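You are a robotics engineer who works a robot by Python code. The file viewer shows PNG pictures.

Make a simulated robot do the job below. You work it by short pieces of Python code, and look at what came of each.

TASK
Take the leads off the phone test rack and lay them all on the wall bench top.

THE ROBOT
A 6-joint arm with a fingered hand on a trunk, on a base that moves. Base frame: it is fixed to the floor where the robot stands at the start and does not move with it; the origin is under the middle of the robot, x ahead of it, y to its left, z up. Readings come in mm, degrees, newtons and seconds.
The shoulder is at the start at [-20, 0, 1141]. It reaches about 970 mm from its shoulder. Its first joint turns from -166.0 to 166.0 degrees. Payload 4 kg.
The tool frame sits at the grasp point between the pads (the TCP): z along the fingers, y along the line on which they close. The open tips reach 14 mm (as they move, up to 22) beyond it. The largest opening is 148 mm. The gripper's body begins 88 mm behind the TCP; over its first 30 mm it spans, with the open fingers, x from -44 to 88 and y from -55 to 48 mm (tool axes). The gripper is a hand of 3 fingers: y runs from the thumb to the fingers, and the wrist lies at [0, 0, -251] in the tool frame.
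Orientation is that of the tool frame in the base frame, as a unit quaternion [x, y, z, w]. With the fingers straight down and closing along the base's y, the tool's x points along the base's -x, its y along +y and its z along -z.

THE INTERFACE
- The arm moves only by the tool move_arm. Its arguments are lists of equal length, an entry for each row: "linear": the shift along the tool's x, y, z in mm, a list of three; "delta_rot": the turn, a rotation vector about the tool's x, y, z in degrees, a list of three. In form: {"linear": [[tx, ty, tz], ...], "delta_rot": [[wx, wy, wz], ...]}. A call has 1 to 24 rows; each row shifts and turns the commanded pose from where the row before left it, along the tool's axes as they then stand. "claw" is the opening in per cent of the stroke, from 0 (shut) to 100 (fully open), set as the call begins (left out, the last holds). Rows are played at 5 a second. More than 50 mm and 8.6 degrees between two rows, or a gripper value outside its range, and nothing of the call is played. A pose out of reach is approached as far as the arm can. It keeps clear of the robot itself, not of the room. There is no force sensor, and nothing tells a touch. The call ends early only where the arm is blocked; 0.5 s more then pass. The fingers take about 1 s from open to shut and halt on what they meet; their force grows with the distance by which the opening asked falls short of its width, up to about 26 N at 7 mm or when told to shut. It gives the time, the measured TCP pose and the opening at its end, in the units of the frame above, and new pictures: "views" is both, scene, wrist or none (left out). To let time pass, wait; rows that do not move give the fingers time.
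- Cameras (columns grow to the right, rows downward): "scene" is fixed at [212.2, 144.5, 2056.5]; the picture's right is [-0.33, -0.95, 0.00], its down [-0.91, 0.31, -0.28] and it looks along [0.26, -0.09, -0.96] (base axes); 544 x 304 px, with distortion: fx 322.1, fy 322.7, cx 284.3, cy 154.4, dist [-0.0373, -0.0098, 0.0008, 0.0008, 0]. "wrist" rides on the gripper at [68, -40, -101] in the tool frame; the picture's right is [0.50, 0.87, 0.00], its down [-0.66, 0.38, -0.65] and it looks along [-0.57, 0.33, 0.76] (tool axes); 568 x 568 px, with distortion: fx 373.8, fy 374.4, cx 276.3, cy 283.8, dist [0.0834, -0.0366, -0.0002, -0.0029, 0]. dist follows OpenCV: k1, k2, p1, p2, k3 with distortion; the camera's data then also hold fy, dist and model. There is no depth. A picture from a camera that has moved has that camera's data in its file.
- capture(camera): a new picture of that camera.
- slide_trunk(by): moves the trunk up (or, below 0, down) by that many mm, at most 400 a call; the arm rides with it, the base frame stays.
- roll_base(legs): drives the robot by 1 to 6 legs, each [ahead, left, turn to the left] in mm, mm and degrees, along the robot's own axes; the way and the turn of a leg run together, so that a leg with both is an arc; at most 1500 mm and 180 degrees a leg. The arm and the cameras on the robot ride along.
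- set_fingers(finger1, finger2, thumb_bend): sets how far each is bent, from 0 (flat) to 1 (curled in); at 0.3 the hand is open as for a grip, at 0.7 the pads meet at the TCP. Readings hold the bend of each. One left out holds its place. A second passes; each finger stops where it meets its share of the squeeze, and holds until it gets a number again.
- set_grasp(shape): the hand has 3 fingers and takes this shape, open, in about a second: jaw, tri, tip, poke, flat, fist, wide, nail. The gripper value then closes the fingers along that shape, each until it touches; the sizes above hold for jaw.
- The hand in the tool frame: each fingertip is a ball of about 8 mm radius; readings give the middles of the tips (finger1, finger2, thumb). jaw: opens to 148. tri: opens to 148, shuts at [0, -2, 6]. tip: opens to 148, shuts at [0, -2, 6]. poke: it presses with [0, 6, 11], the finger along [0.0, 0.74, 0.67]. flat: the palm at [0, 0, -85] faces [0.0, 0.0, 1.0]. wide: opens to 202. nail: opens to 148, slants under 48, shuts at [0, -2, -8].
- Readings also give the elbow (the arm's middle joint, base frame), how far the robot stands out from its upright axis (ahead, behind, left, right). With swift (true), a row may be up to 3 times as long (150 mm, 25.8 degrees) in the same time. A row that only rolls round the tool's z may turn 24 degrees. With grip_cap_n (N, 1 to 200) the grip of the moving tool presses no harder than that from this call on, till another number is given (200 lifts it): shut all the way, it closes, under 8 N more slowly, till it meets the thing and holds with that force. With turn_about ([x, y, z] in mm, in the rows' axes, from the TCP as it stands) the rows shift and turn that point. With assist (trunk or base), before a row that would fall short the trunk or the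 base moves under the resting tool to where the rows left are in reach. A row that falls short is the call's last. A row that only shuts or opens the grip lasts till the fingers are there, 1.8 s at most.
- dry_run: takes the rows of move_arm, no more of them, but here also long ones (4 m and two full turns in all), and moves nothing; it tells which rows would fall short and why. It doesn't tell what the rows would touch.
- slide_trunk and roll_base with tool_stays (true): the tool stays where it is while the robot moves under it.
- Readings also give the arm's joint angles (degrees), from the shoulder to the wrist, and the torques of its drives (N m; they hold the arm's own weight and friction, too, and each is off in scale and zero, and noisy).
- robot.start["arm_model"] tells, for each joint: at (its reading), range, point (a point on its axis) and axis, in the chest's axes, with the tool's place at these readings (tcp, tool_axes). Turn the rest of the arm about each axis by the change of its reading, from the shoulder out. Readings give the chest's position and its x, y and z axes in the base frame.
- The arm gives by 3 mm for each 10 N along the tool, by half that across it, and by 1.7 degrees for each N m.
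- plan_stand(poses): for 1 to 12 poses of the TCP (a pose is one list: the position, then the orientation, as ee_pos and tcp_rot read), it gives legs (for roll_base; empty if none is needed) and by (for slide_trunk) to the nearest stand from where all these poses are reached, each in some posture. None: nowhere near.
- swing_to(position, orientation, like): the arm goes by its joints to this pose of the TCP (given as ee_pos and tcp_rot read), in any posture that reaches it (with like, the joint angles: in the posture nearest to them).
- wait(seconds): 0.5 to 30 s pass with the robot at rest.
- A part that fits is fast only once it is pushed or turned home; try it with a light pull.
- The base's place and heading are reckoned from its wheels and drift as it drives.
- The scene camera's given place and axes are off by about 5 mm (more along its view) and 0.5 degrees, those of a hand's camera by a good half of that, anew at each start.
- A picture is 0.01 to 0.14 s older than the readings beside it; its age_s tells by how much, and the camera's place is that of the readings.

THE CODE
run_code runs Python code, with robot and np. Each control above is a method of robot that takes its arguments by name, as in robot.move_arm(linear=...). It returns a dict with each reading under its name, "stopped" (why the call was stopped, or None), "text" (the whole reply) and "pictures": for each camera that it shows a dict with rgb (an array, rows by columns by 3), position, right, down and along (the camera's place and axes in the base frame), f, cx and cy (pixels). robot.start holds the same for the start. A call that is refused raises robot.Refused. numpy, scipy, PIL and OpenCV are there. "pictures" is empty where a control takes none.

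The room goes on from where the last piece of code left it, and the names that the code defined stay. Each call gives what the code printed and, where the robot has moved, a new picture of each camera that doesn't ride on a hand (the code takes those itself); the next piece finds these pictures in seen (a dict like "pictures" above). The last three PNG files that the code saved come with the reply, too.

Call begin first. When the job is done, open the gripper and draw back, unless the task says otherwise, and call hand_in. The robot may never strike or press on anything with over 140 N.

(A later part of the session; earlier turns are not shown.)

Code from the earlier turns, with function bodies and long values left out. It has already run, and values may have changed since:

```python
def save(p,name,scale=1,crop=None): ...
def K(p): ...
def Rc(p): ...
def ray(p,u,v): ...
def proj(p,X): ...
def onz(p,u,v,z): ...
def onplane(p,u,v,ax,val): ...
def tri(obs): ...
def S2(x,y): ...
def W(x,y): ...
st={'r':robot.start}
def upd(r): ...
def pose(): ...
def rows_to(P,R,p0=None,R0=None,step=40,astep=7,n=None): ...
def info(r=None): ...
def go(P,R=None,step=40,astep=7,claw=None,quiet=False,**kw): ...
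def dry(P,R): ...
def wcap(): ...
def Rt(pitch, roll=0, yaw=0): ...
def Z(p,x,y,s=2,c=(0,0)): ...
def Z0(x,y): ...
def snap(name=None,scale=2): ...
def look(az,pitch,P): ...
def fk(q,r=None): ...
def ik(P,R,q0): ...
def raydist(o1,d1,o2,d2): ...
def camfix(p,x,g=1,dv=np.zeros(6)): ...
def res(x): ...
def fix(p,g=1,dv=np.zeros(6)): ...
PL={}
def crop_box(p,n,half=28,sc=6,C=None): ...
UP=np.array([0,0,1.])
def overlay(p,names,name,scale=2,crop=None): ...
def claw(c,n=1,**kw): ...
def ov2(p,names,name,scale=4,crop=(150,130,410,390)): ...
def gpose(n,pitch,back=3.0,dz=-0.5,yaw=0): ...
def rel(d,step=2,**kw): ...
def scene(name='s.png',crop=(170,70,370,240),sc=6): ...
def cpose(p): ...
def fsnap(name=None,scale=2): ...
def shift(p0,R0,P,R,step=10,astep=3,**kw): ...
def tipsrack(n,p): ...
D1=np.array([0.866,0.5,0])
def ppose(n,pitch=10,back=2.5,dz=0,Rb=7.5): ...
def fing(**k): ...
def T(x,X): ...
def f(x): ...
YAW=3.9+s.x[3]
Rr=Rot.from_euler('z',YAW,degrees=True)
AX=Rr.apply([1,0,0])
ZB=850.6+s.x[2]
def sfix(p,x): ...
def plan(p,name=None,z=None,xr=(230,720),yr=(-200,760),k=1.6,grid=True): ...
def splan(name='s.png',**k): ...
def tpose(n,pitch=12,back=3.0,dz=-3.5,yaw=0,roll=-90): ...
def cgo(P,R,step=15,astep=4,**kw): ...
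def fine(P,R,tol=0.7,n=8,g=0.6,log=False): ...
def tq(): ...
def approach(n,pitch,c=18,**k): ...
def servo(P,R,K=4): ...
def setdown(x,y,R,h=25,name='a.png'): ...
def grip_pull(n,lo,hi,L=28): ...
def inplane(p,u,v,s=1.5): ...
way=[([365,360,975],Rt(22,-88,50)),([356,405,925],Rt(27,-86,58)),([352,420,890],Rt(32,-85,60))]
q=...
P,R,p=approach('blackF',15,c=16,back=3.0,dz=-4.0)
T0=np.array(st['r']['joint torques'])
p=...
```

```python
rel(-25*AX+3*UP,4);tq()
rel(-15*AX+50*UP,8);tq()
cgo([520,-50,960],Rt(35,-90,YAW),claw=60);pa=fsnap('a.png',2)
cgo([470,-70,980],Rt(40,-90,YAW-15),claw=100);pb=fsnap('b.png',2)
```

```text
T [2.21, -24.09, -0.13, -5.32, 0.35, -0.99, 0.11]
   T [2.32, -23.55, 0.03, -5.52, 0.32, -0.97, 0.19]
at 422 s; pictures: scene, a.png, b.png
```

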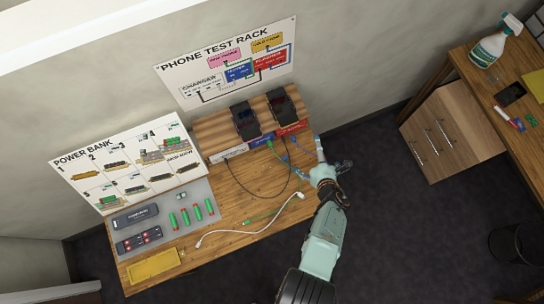

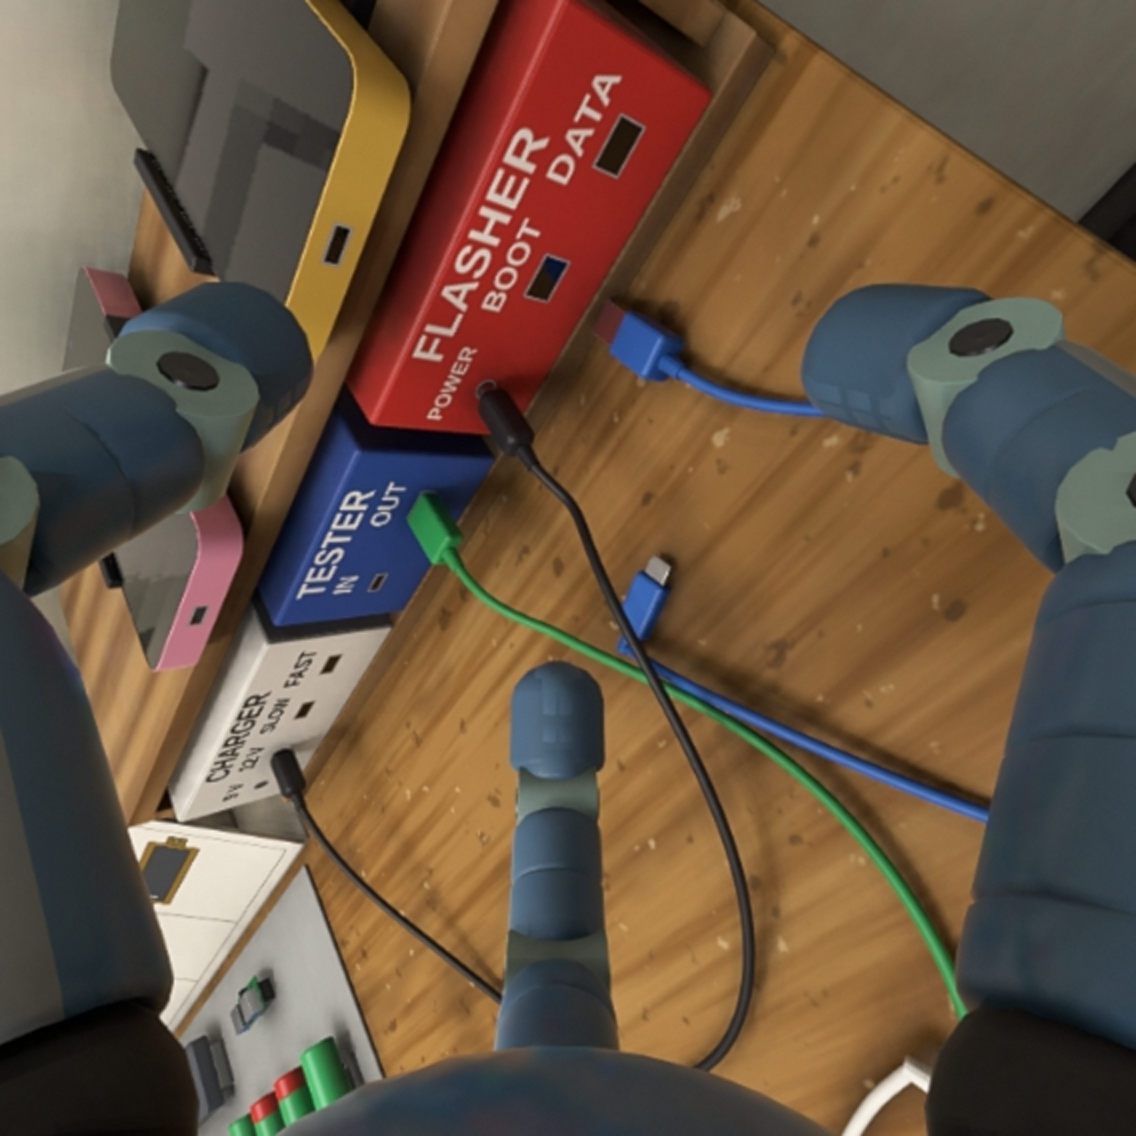

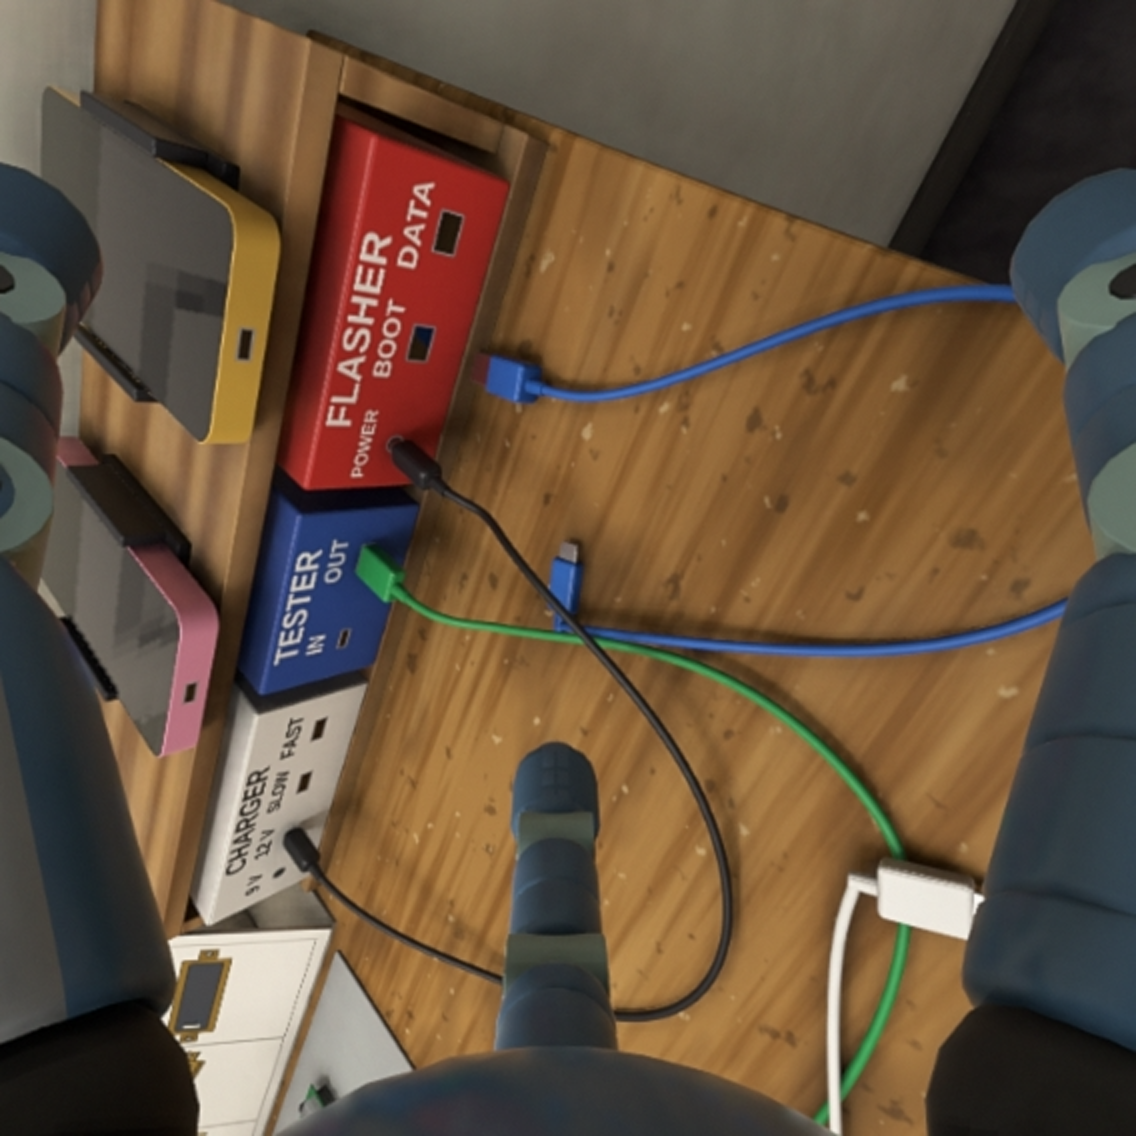

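```python
for nm,a,b in [('blueA',(646,348),(511,378)),('blueA tip',(604,318),(477,365)),('blueA tail',(683,375),(548,390)),('blueC',(645,603),(567,583)),('blackF',(505,422),(413,464)),('blackF tail',(535,468),(446,492)),('black kink',(572,502),(484,512)),('greenT',(434,528),(380,573))]:
    X,e=tri([Z(pa,*a),Z(pb,*b)]);print(nm,X,e)
print(PL['blackF'],PL['greenT'],ZB)
# finger 1 joints in the tool frame (picture of the blocked pose)
def tool_pt(p,u,v,nrm,off):
    o,d=ray(p,u,v);o=p['R'].inv().apply(o-p['P']);d=p['R'].inv().apply(d);return o+d*(off-o@nrm)/(d@nrm)
n1=np.array([0.5,-0.866,0])
for uv in [(567/1.5,315/1.5),(712/1.5,385/1.5)]:
    X=tool_pt(p,*uv,n1,9.5);print('radial',X@D1,'z',X[2]);Xc=X-9.5*n1;print(p['R'].apply(Xc)+p['P'])
overlay(p,['blackF','greenT'],'a.png',2)
```

```text
blueA [595.63 -36.31 862.38] [0.32 0.32]
blueA tip [618.07 -29.9  859.29] [0.7 0.7]
blueA tail [585.26 -36.95 852.14] [0.91 0.91]
blueC [539.79  22.73 850.42] [0.58 0.58]
blackF [603.53   5.87 888.05] [0.02 0.02]
blackF tail [584.63   6.6  885.65] [0.26 0.26]
black kink [572.09   8.24 875.71] [0.48 0.48]
greenT [606.26  62.95 883.61] [0.34 0.34]
[609.3    8.47 884.16] [605.79  63.25 883.94] 847.6284502992023
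radial 35.19909474142689 z -11.394895340467372
[580.37 -23.54 870.99]
radial 48.13654556085473 z -40.44697708330867
[551.31 -36.4  872.32]
at 422 s; pictures: a.png
```

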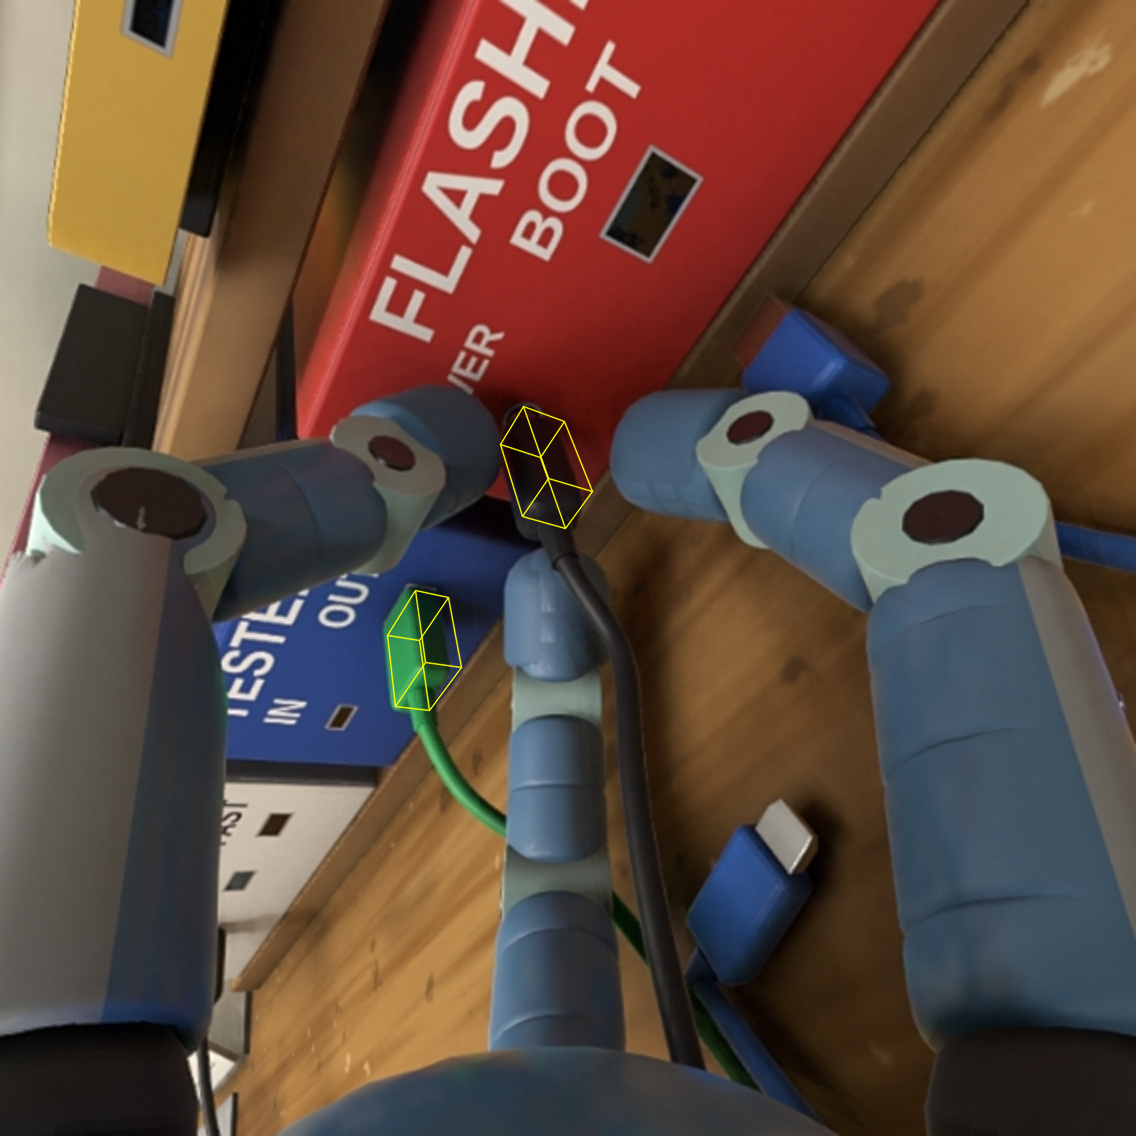

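```python
def servo(P,R,K=5,lim=1.3):
    c=np.zeros(3);m=[];T0=None
    for k in range(K+1):
        p=fsnap();m.append(p['P']-c);est=np.mean(m,axis=0)+c
        Tn=np.array(st['r']['joint torques']);T0=Tn if T0 is None else T0
        print(k,Rr.inv().apply(p['P']-P),Tn-T0)
        if k==K: break
        if abs(Tn-T0)[[0,3]].max()>lim: print('contact');break
        d=P-est;a=d@AX
        d=d-AX*a+AX*a/(K-k)
        rv=(p['R'].inv()*R).as_rotvec(degrees=True)*(k==0)
        r=upd(robot.move_arm(linear=[(p['R'].inv().apply(d)/2).tolist()]*2,delta_rot=[(rv/2).tolist()]*2));c=c+d
        if r['stopped']: print(r['stopped']);break
    print('est err',Rr.inv().apply(est-P));tq();return p
cgo([500,-10,980],Rt(25,-90,YAW),claw=16)
P,R,p=approach('blackF',19,c=15,back=4.0,dz=-1.5)
p=servo(P,R);print(tipsrack('blackF',p));ov2(p,['blackF'],'b.png');overlay(p,['blackF','greenT'],'a.png',1.5)
```

```text
T [2.49, -23.04, -0.06, -5.15, 0.47, -1.02, 0.11]
err [0.38 0.21 1.05] 0.21 1
   T [2.2, -24.03, -0.11, -5.41, 0.38, -0.95, 0.13]
err [ 0.28 -0.32 -1.11] 0.41 0
t 431.2 pos [583.3, 9.9, 886.3] q [0.595, -0.558, 0.395, -0.423] gap 22.9 stopped None 
  J [33.2, 60.1, 0.0, 87.8, -47.1, -53.0, -156.8] T [2.14, -24.75, 0.19, -5.34, 0.37, -0.92, 0.12] 
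  tips [[15.9, 9.2, 6.3], [-16.1, 9.1, 6.0], [0.1, -18.9, 5.2]] [0.64, 0.64, 0.63]
[[-22.52 -16.2   -8.46]
 [-22.74  15.8   -8.2 ]
 [-14.21  -0.46  18.45]]
0 [-15.62  -0.32   2.  ] [0. 0. 0. 0. 0. 0. 0.]
1 [-13.73   1.15   0.43] [ 0.31  0.03  0.    0.12 -0.01 -0.04  0.  ]
2 [-11.08  -0.16   1.03] [ 0.17 -0.48 -0.19 -0.19 -0.01 -0.04  0.  ]
3 [-5.38  0.41  0.53] [ 0.16 -0.6  -0.07 -0.12  0.01 -0.01 -0.01]
4 [-2.74 -1.02  0.21] [ 0.04 -0.63 -0.01  0.04  0.07 -0.01 -0.01]
5 [ 0.56 -0.23 -0.85] [-0.02 -0.42  0.06 -0.18  0.    0.04  0.02]
est err [ 0.09 -0.04 -0.14]
   T [2.05, -24.78, 0.09, -5.53, 0.37, -0.91, 0.14]
[[ -6.18 -16.16 -11.1 ]
 [ -6.3   15.74 -11.52]
 [  1.92  -0.33  15.81]]
at 438 s; pictures: scene, b.png, a.png
```

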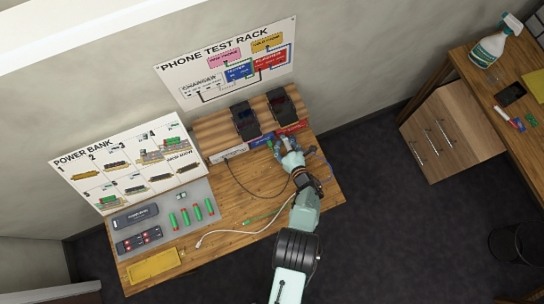

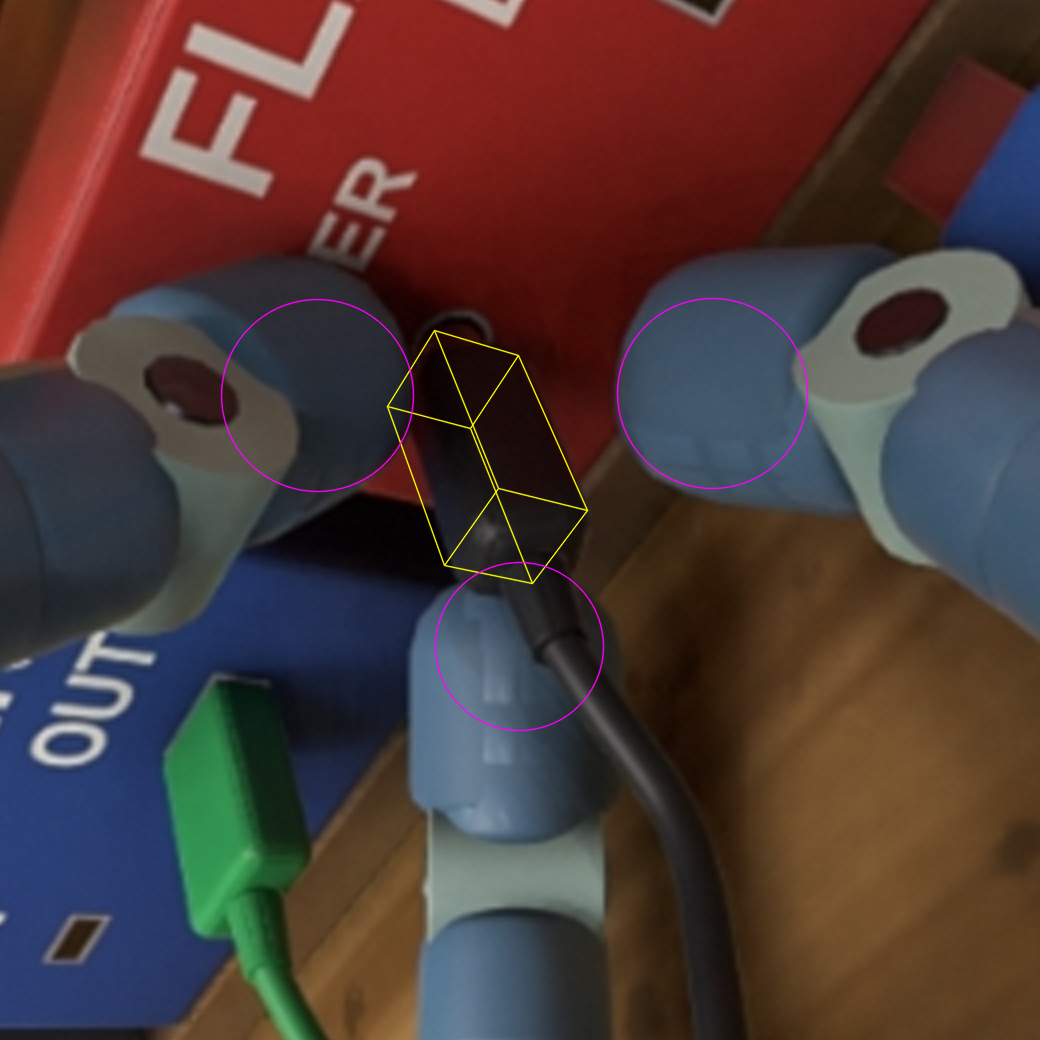

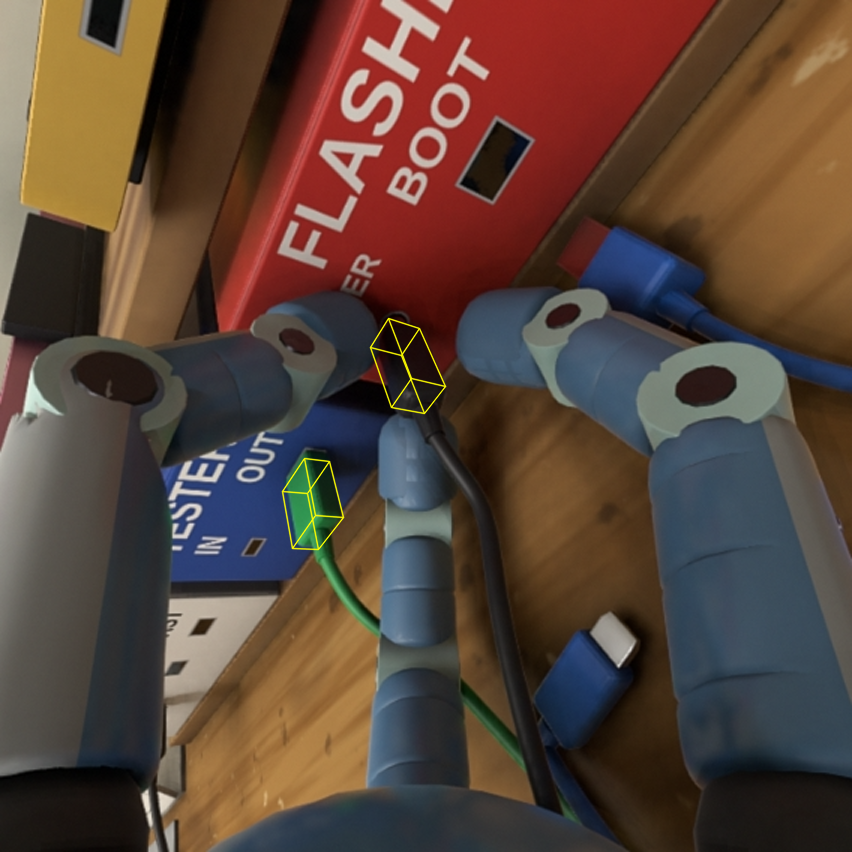

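```python
grip_pull('blackF',5,12,L=28)
```

```text
t 440.6 pos [600.8, 12.1, 884.2] q [0.593, -0.555, 0.401, -0.424] gap 10.0 stopped None 
  J [32.1, 61.6, 0.0, 84.4, -46.6, -51.9, -156.0] T [3.94, -24.3, 0.06, -5.1, 0.56, -0.45, 0.15] 
  tips [[4.9, 6.6, 5.0], [-5.6, 1.8, 4.2], [-0.6, -14.8, 5.5]] [0.7, 0.71, 0.65]
[[-5.25 -4.89 -7.65]
 [-4.44  5.62 -2.87]
 [ 2.12  0.63 12.44]]
t 443.8 pos [570.5, 9.5, 885.2] q [0.594, -0.556, 0.399, -0.424] gap 0.1 stopped None 
  J [34.0, 59.8, 0.0, 90.0, -46.6, -55.0, -158.6] T [2.03, -24.19, 0.05, -5.27, 0.38, -1.02, 0.16] 
  tips [[5.2, 2.4, 7.7], [-0.9, 1.9, 7.2], [0.3, -7.1, 7.4]] [0.7, 0.71, 0.7]
[[-31.34  -6.97  -4.69]
 [-31.63  -0.87  -4.07]
 [-28.53  -2.06   4.38]]
at 444 s; pictures: scene, a.png
```

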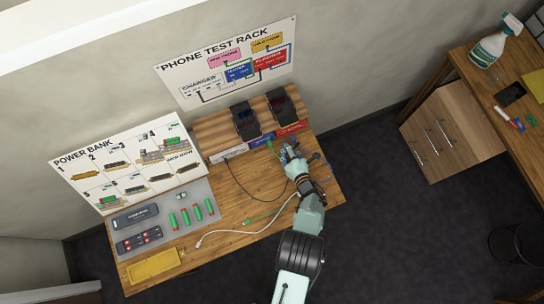

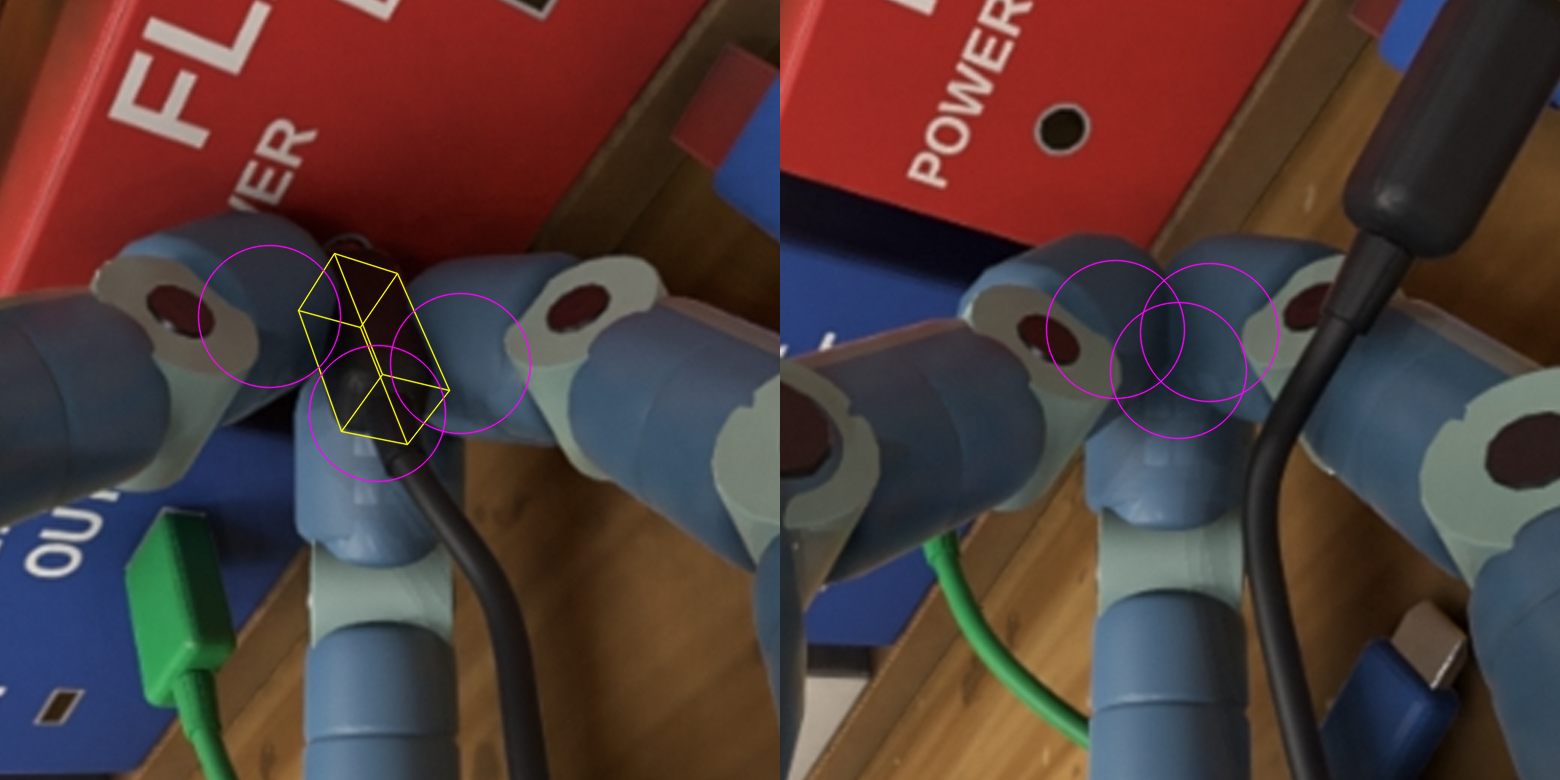

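```python
go([545,15,905],Rt(20,-90,YAW),step=5,astep=2,quiet=True)
go([535,85,908],Rt(22,-90,15),step=6,astep=2,quiet=True)
a=fsnap()['rgb']
go([535,145,895],Rt(26,-90,28),step=6,astep=2)
b=fsnap()['rgb'];save(np.hstack([a,b]),'a.png',1.3);splan(xr=(230,680),yr=(-200,520),k=2);
```

```text
t 453.5 pos [534.7, 145.7, 894.0] q [0.727, -0.436, 0.272, -0.455] gap 0.1 stopped None 
  J [30.1, 52.5, 0.0, 98.3, -70.6, -56.6, -153.8] T [2.42, -22.77, -0.07, -5.12, 0.38, -0.99, 0.17] 
  tips [[5.2, 2.4, 7.7], [-0.9, 1.9, 7.2], [0.3, -7.1, 7.4]] [0.7, 0.71, 0.7]
at 455 s; pictures: scene, a.png, s.png
```

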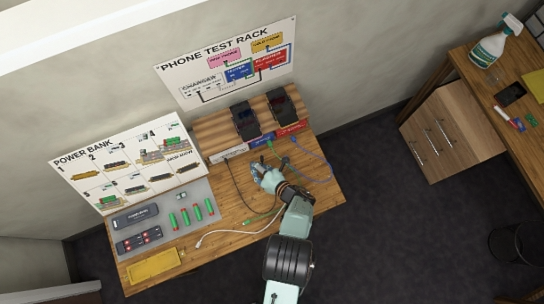

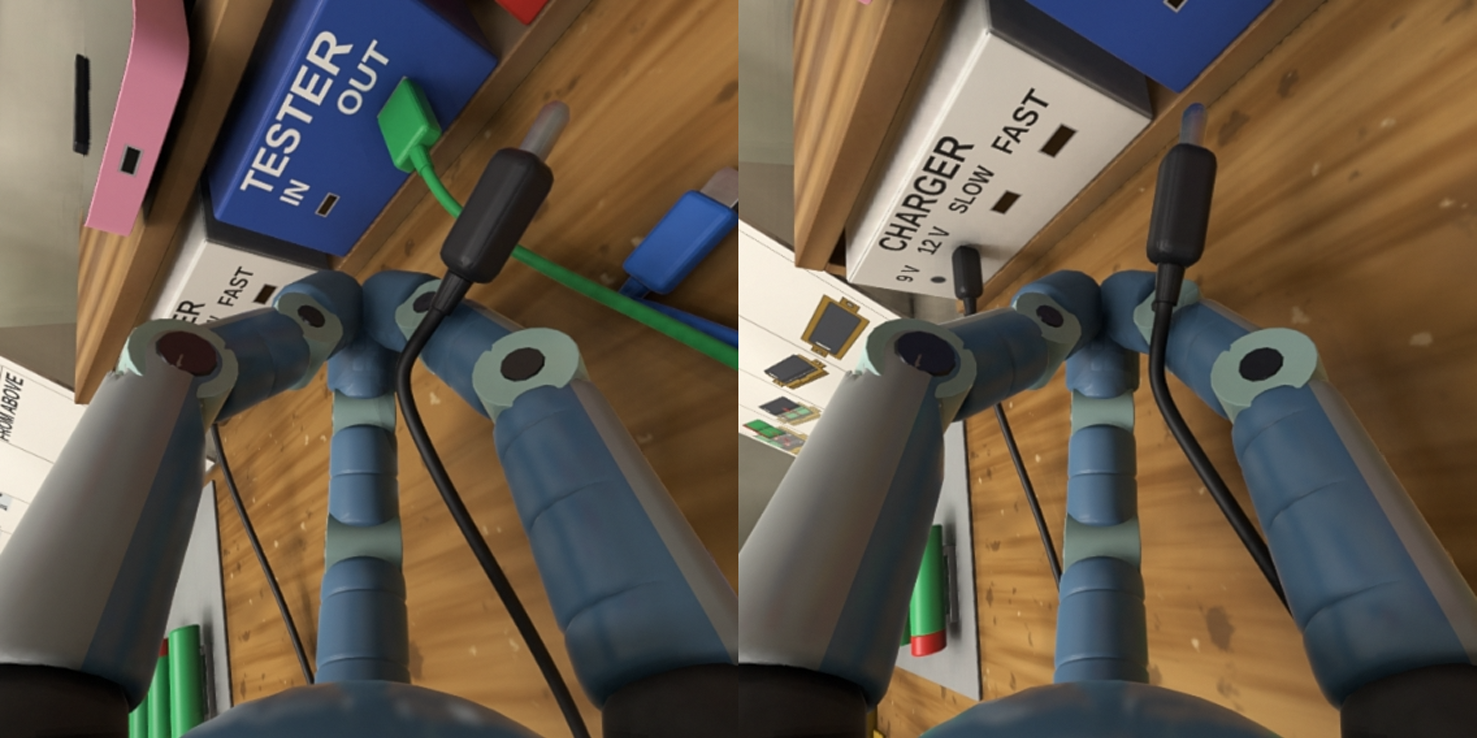

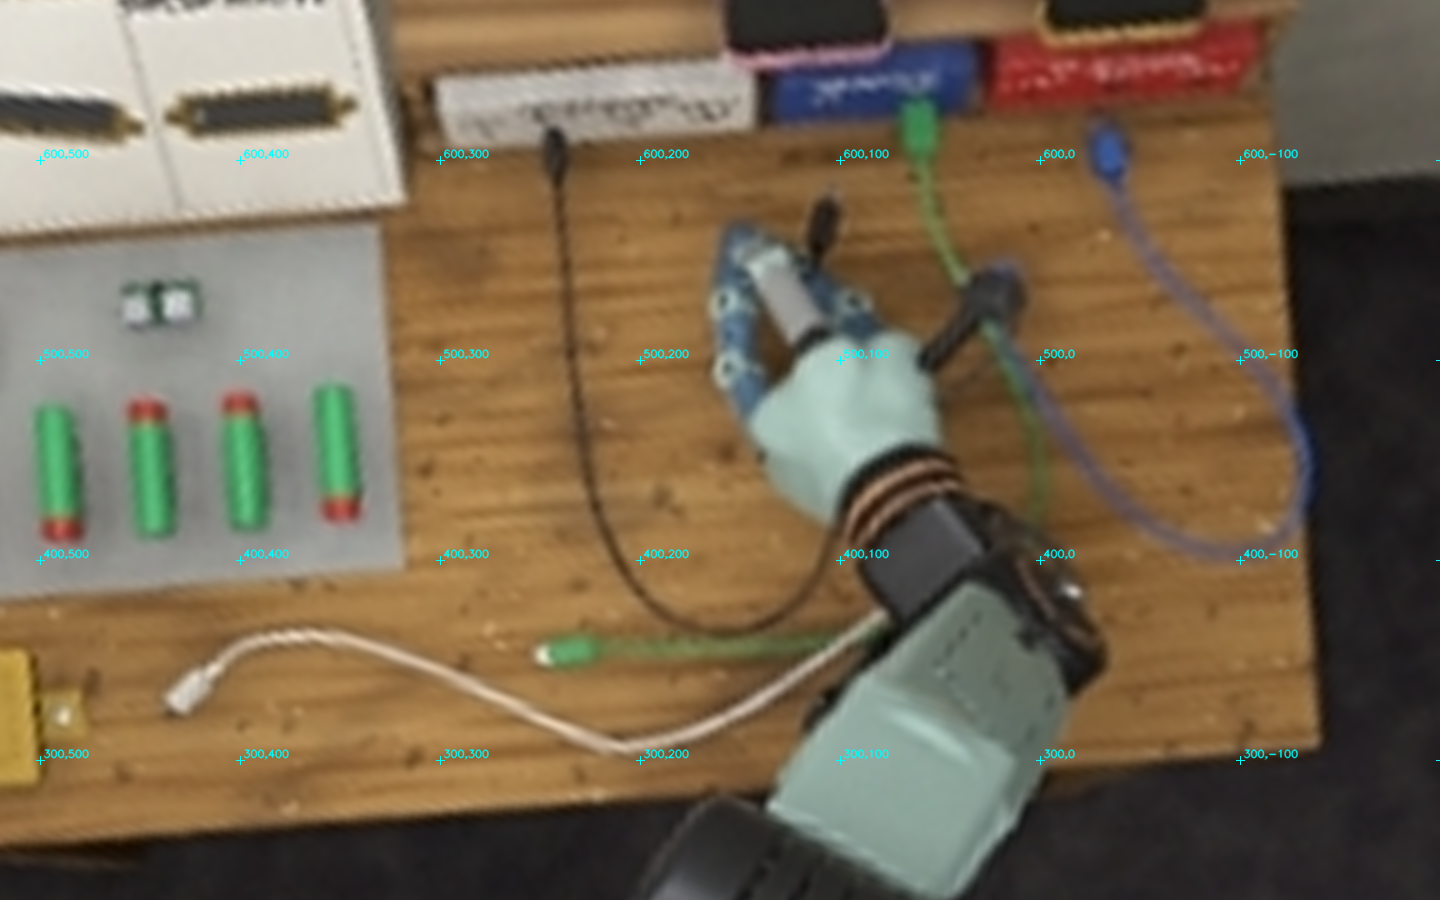

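```python
go([540,150,ZB+27],Rt(42,-90,28),step=4,astep=2,quiet=True);tq()
claw(15,3);claw(28,4)
a=fsnap()['rgb']
go([520,128,ZB+32],Rt(46,-90,28),step=4,astep=2,quiet=True)
b=fsnap()['rgb'];save(np.hstack([a,b]),'a.png',1.3);info()
```

```text
T [1.37, -23.54, -0.02, -5.03, 0.48, -0.55, 0.09]
t 464.6 pos [519.0, 127.4, 880.3] q [0.794, -0.48, 0.192, -0.319] gap 40.5 stopped None 
  J [28.2, 47.1, 0.0, 95.7, -92.8, -37.8, -131.4] T [1.95, -22.87, 0.08, -5.63, 0.45, -0.49, 0.13] 
  tips [[23.9, 14.2, 6.1], [-25.1, 14.0, 6.2], [0.5, -28.9, 5.6]] [0.59, 0.59, 0.59]
at 465 s; pictures: scene, a.png
```

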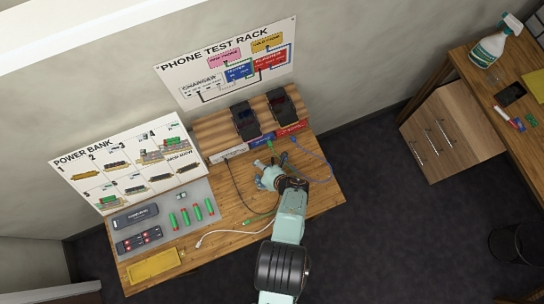

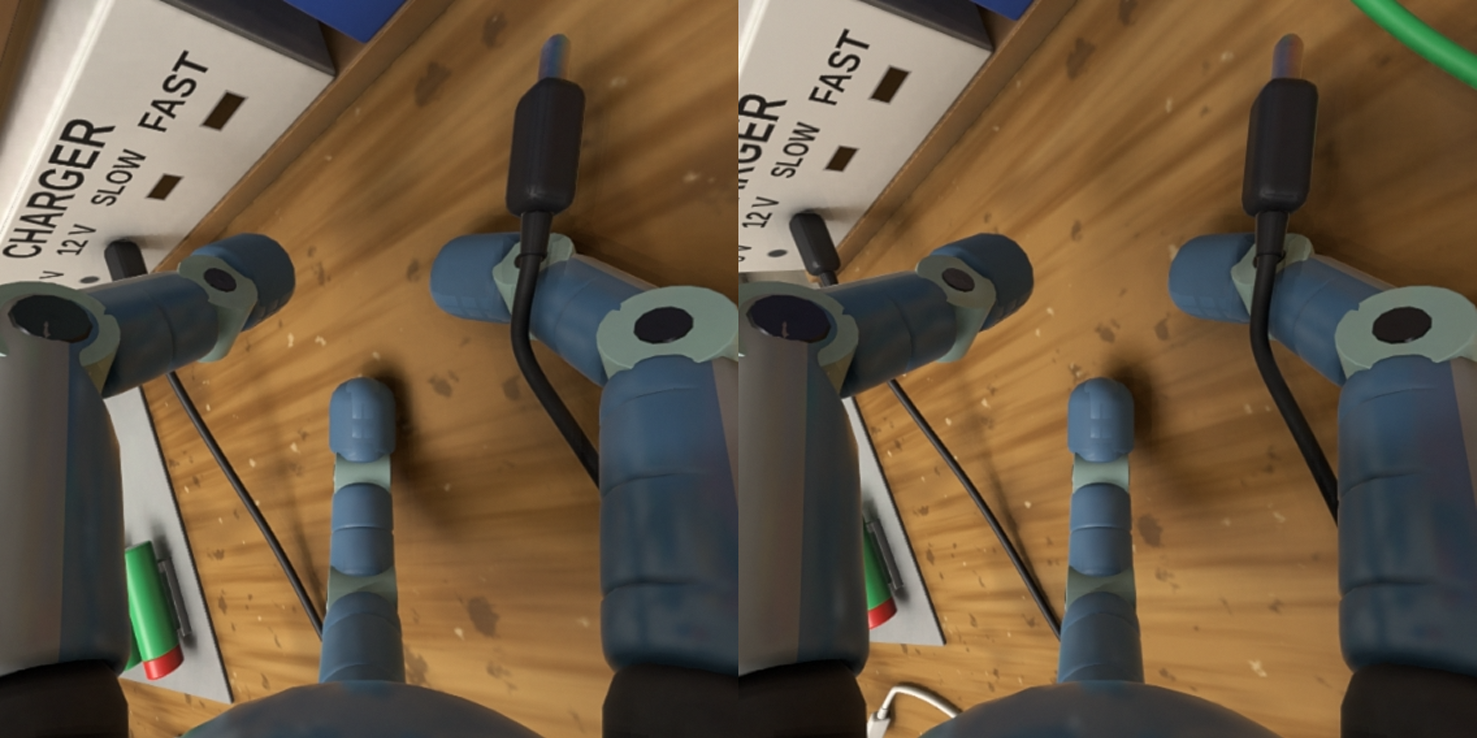

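```python
print(ik(np.array([525,140,ZB+27]),Rt(68,-90,28),st['r']['joint angles'])[0].round())
go([525,140,ZB+29],Rt(66,-90,28),step=4,astep=2)
a=fsnap()['rgb']
claw(45,4)
b=fsnap()['rgb'];save(np.hstack([a,b]),'a.png',1.3);info()
```

```text
[  21.   47.   -0.   85. -144.  -33.  -77.]
t 466.9 pos [524.9, 139.8, 877.3] q [0.838, -0.504, 0.109, -0.178] gap 40.6 stopped None 
  J [21.2, 46.2, 0.0, 86.2, -138.7, -31.5, -82.7] T [1.77, -23.09, -0.01, -6.36, 0.27, 0.08, 0.14] 
  tips [[23.9, 14.2, 6.1], [-25.1, 14.0, 6.2], [0.5, -28.9, 5.6]] [0.59, 0.59, 0.59]
t 469.3 pos [524.7, 139.7, 877.4] q [0.838, -0.504, 0.109, -0.178] gap 65.9 stopped None 
  J [21.2, 46.2, 0.0, 86.2, -138.6, -31.5, -82.8] T [1.69, -23.43, -0.13, -6.35, 0.3, 0.11, 0.13] 
  tips [[34.9, 20.8, 5.7], [-34.5, 19.7, 6.3], [0.7, -40.7, 5.8]] [0.52, 0.52, 0.52]
at 469 s; pictures: scene, a.png
```

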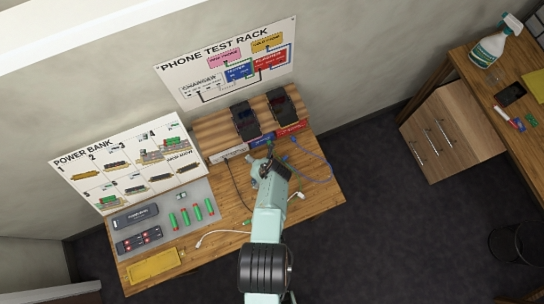

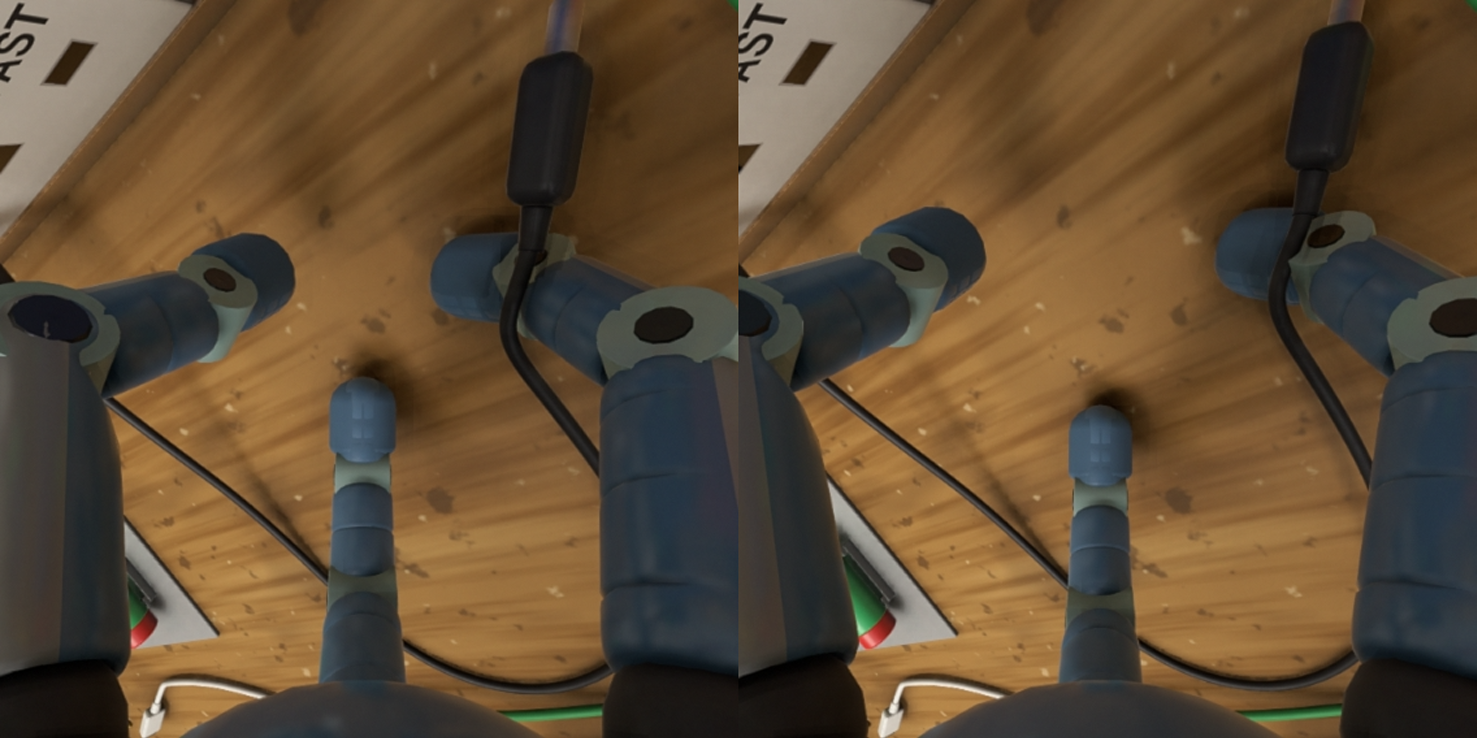

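```python
rel(4*UP,2);claw(62,4)
a=fsnap()['rgb']
rel(np.array([-6,-16,4.]),4)
b=fsnap()['rgb'];save(np.hstack([a,b]),'a.png',1.3);info()
```

```text
t 473.7 pos [519.6, 124.4, 883.9] q [0.838, -0.504, 0.11, -0.179] gap 91.7 stopped None 
  J [22.9, 45.5, 0.0, 86.2, -139.0, -32.9, -83.6] T [1.82, -23.48, 0.0, -6.33, 0.33, 0.12, 0.13] 
  tips [[45.6, 27.3, 6.6], [-46.2, 26.1, 6.5], [-0.2, -53.7, 6.1]] [0.45, 0.46, 0.45]
at 474 s; pictures: scene, a.png
```

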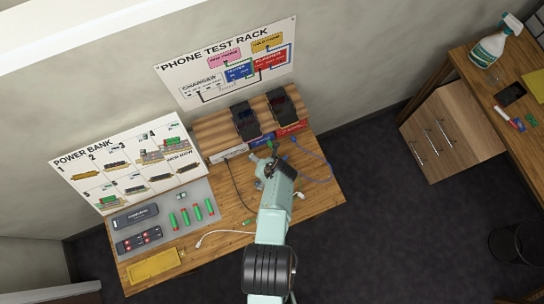

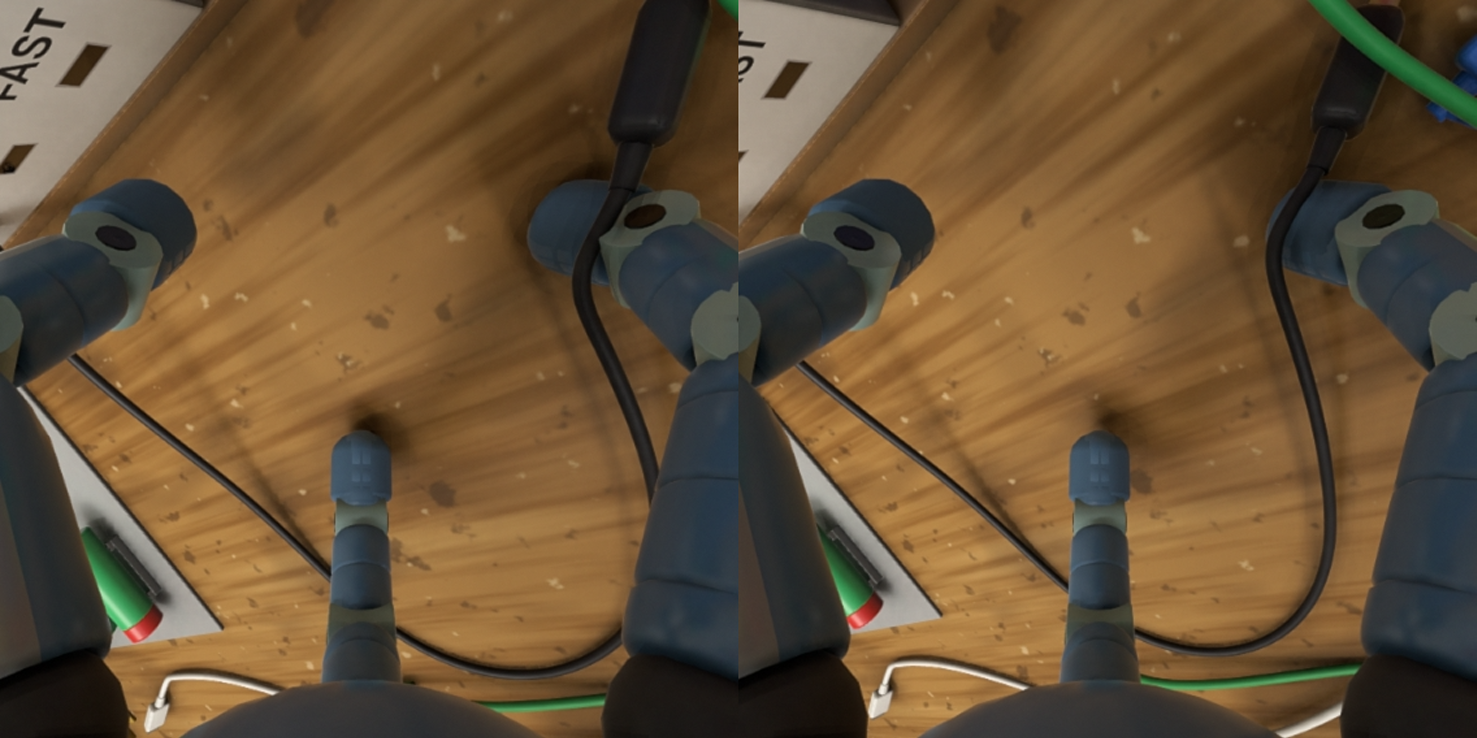

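```python
rel(np.array([-14,-8,8.]),4)
a=fsnap()['rgb']
rel(np.array([-5,0,35.]),6)
b=fsnap()['rgb'];save(np.hstack([a,b]),'a.png',1.3);info()
```

```text
t 477.8 pos [500.0, 115.8, 927.1] q [0.838, -0.504, 0.109, -0.178] gap 91.8 stopped None 
  J [24.6, 39.6, 0.0, 89.9, -140.7, -35.4, -82.9] T [1.62, -22.06, -0.07, -6.73, 0.32, 0.12, 0.13] 
  tips [[45.6, 27.3, 6.6], [-46.2, 26.1, 6.5], [-0.2, -53.7, 6.1]] [0.45, 0.46, 0.45]
at 478 s; pictures: scene, a.png
```

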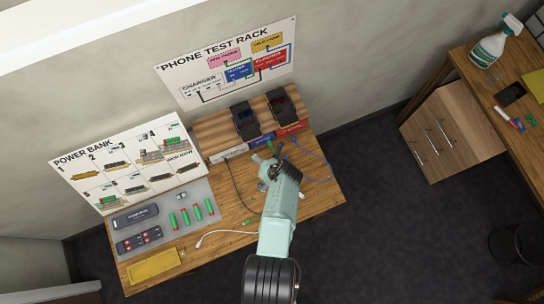

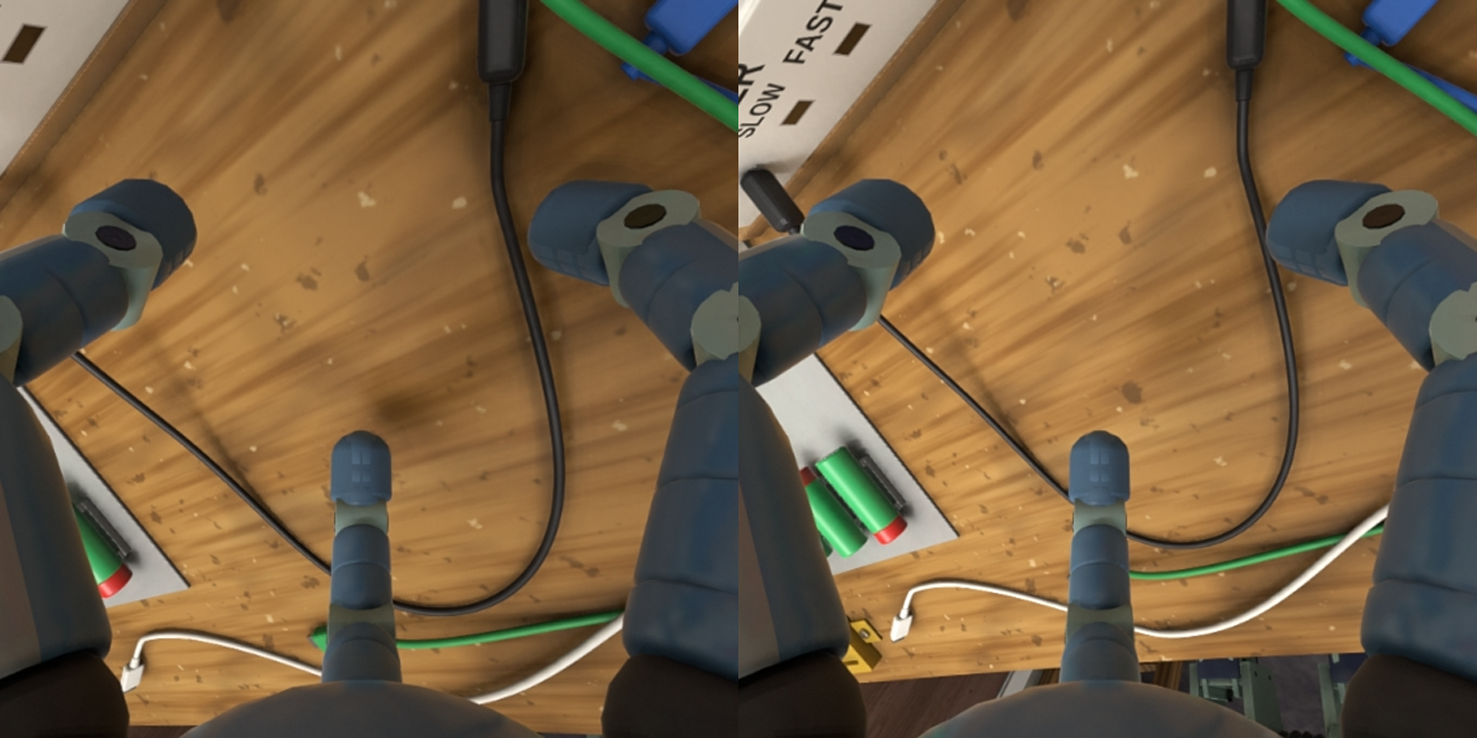

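```python
go([490,90,980],Rt(45,-90,25),step=15,astep=3,quiet=True,claw=20)
go([500,60,990],Rt(25,-90,YAW),step=15,astep=3,quiet=True)
P,R,p=approach('greenT',16,c=17,back=3.5,dz=-5.0)
overlay(p,['greenT'],'a.png',1.5)
T0=np.array(st['r']['joint torques'])
if abs(T0[0]-1.9)<1.2:
    p=servo(P,R);print(tipsrack('greenT',p));ov2(p,['greenT'],'b.png');
```

```text
T [2.33, -21.92, 0.08, -4.89, 0.39, -1.06, 0.11]
err [-0.54  0.5   0.7 ] 0.36 0
   T [2.08, -23.57, 0.14, -4.72, 0.32, -1.0, 0.13]
err [1.31 0.79 0.24] 0.4 2
t 490.6 pos [580.9, 65.6, 883.8] q [0.581, -0.548, 0.411, -0.439] gap 25.4 stopped None 
  J [28.4, 59.1, 0.0, 94.9, -37.6, -59.1, -164.5] T [2.03, -23.96, 0.16, -4.79, 0.31, -1.0, 0.12] 
  tips [[17.6, 10.5, 5.8], [-17.8, 9.9, 6.3], [0.2, -21.6, 6.1]] [0.63, 0.63, 0.63]
[[-21.37 -16.76 -11.89]
 [-20.54  18.63 -11.28]
 [-12.13   0.44  18.97]]
0 [-14.69   0.79   3.24] [0. 0. 0. 0. 0. 0. 0.]
1 [-12.45  -0.64  -0.12] [ 0.   -0.21 -0.18  0.21  0.04 -0.03 -0.03]
2 [-9.51  0.06 -0.04] [ 0.07 -0.12 -0.34  0.02  0.04  0.    0.02]
3 [-6.39  0.5   1.6 ] [ 0.17 -0.42 -0.21  0.1   0.03  0.02  0.01]
4 [-3.63  0.67 -0.42] [ 0.   -0.48 -0.25  0.06  0.01  0.04 -0.01]
5 [-0.59 -0.66 -0.23] [-0.02 -0.53 -0.14 -0.11  0.05 -0.01  0.02]
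est err [-0.1  -0.11 -0.04]
   T [2.01, -24.41, 0.09, -4.99, 0.34, -1.05, 0.14]
[[ -7.08 -18.2  -15.32]
 [ -6.64  17.2  -14.77]
 [  1.96  -0.85  15.51]]
at 497 s; pictures: scene, a.png, b.png
```

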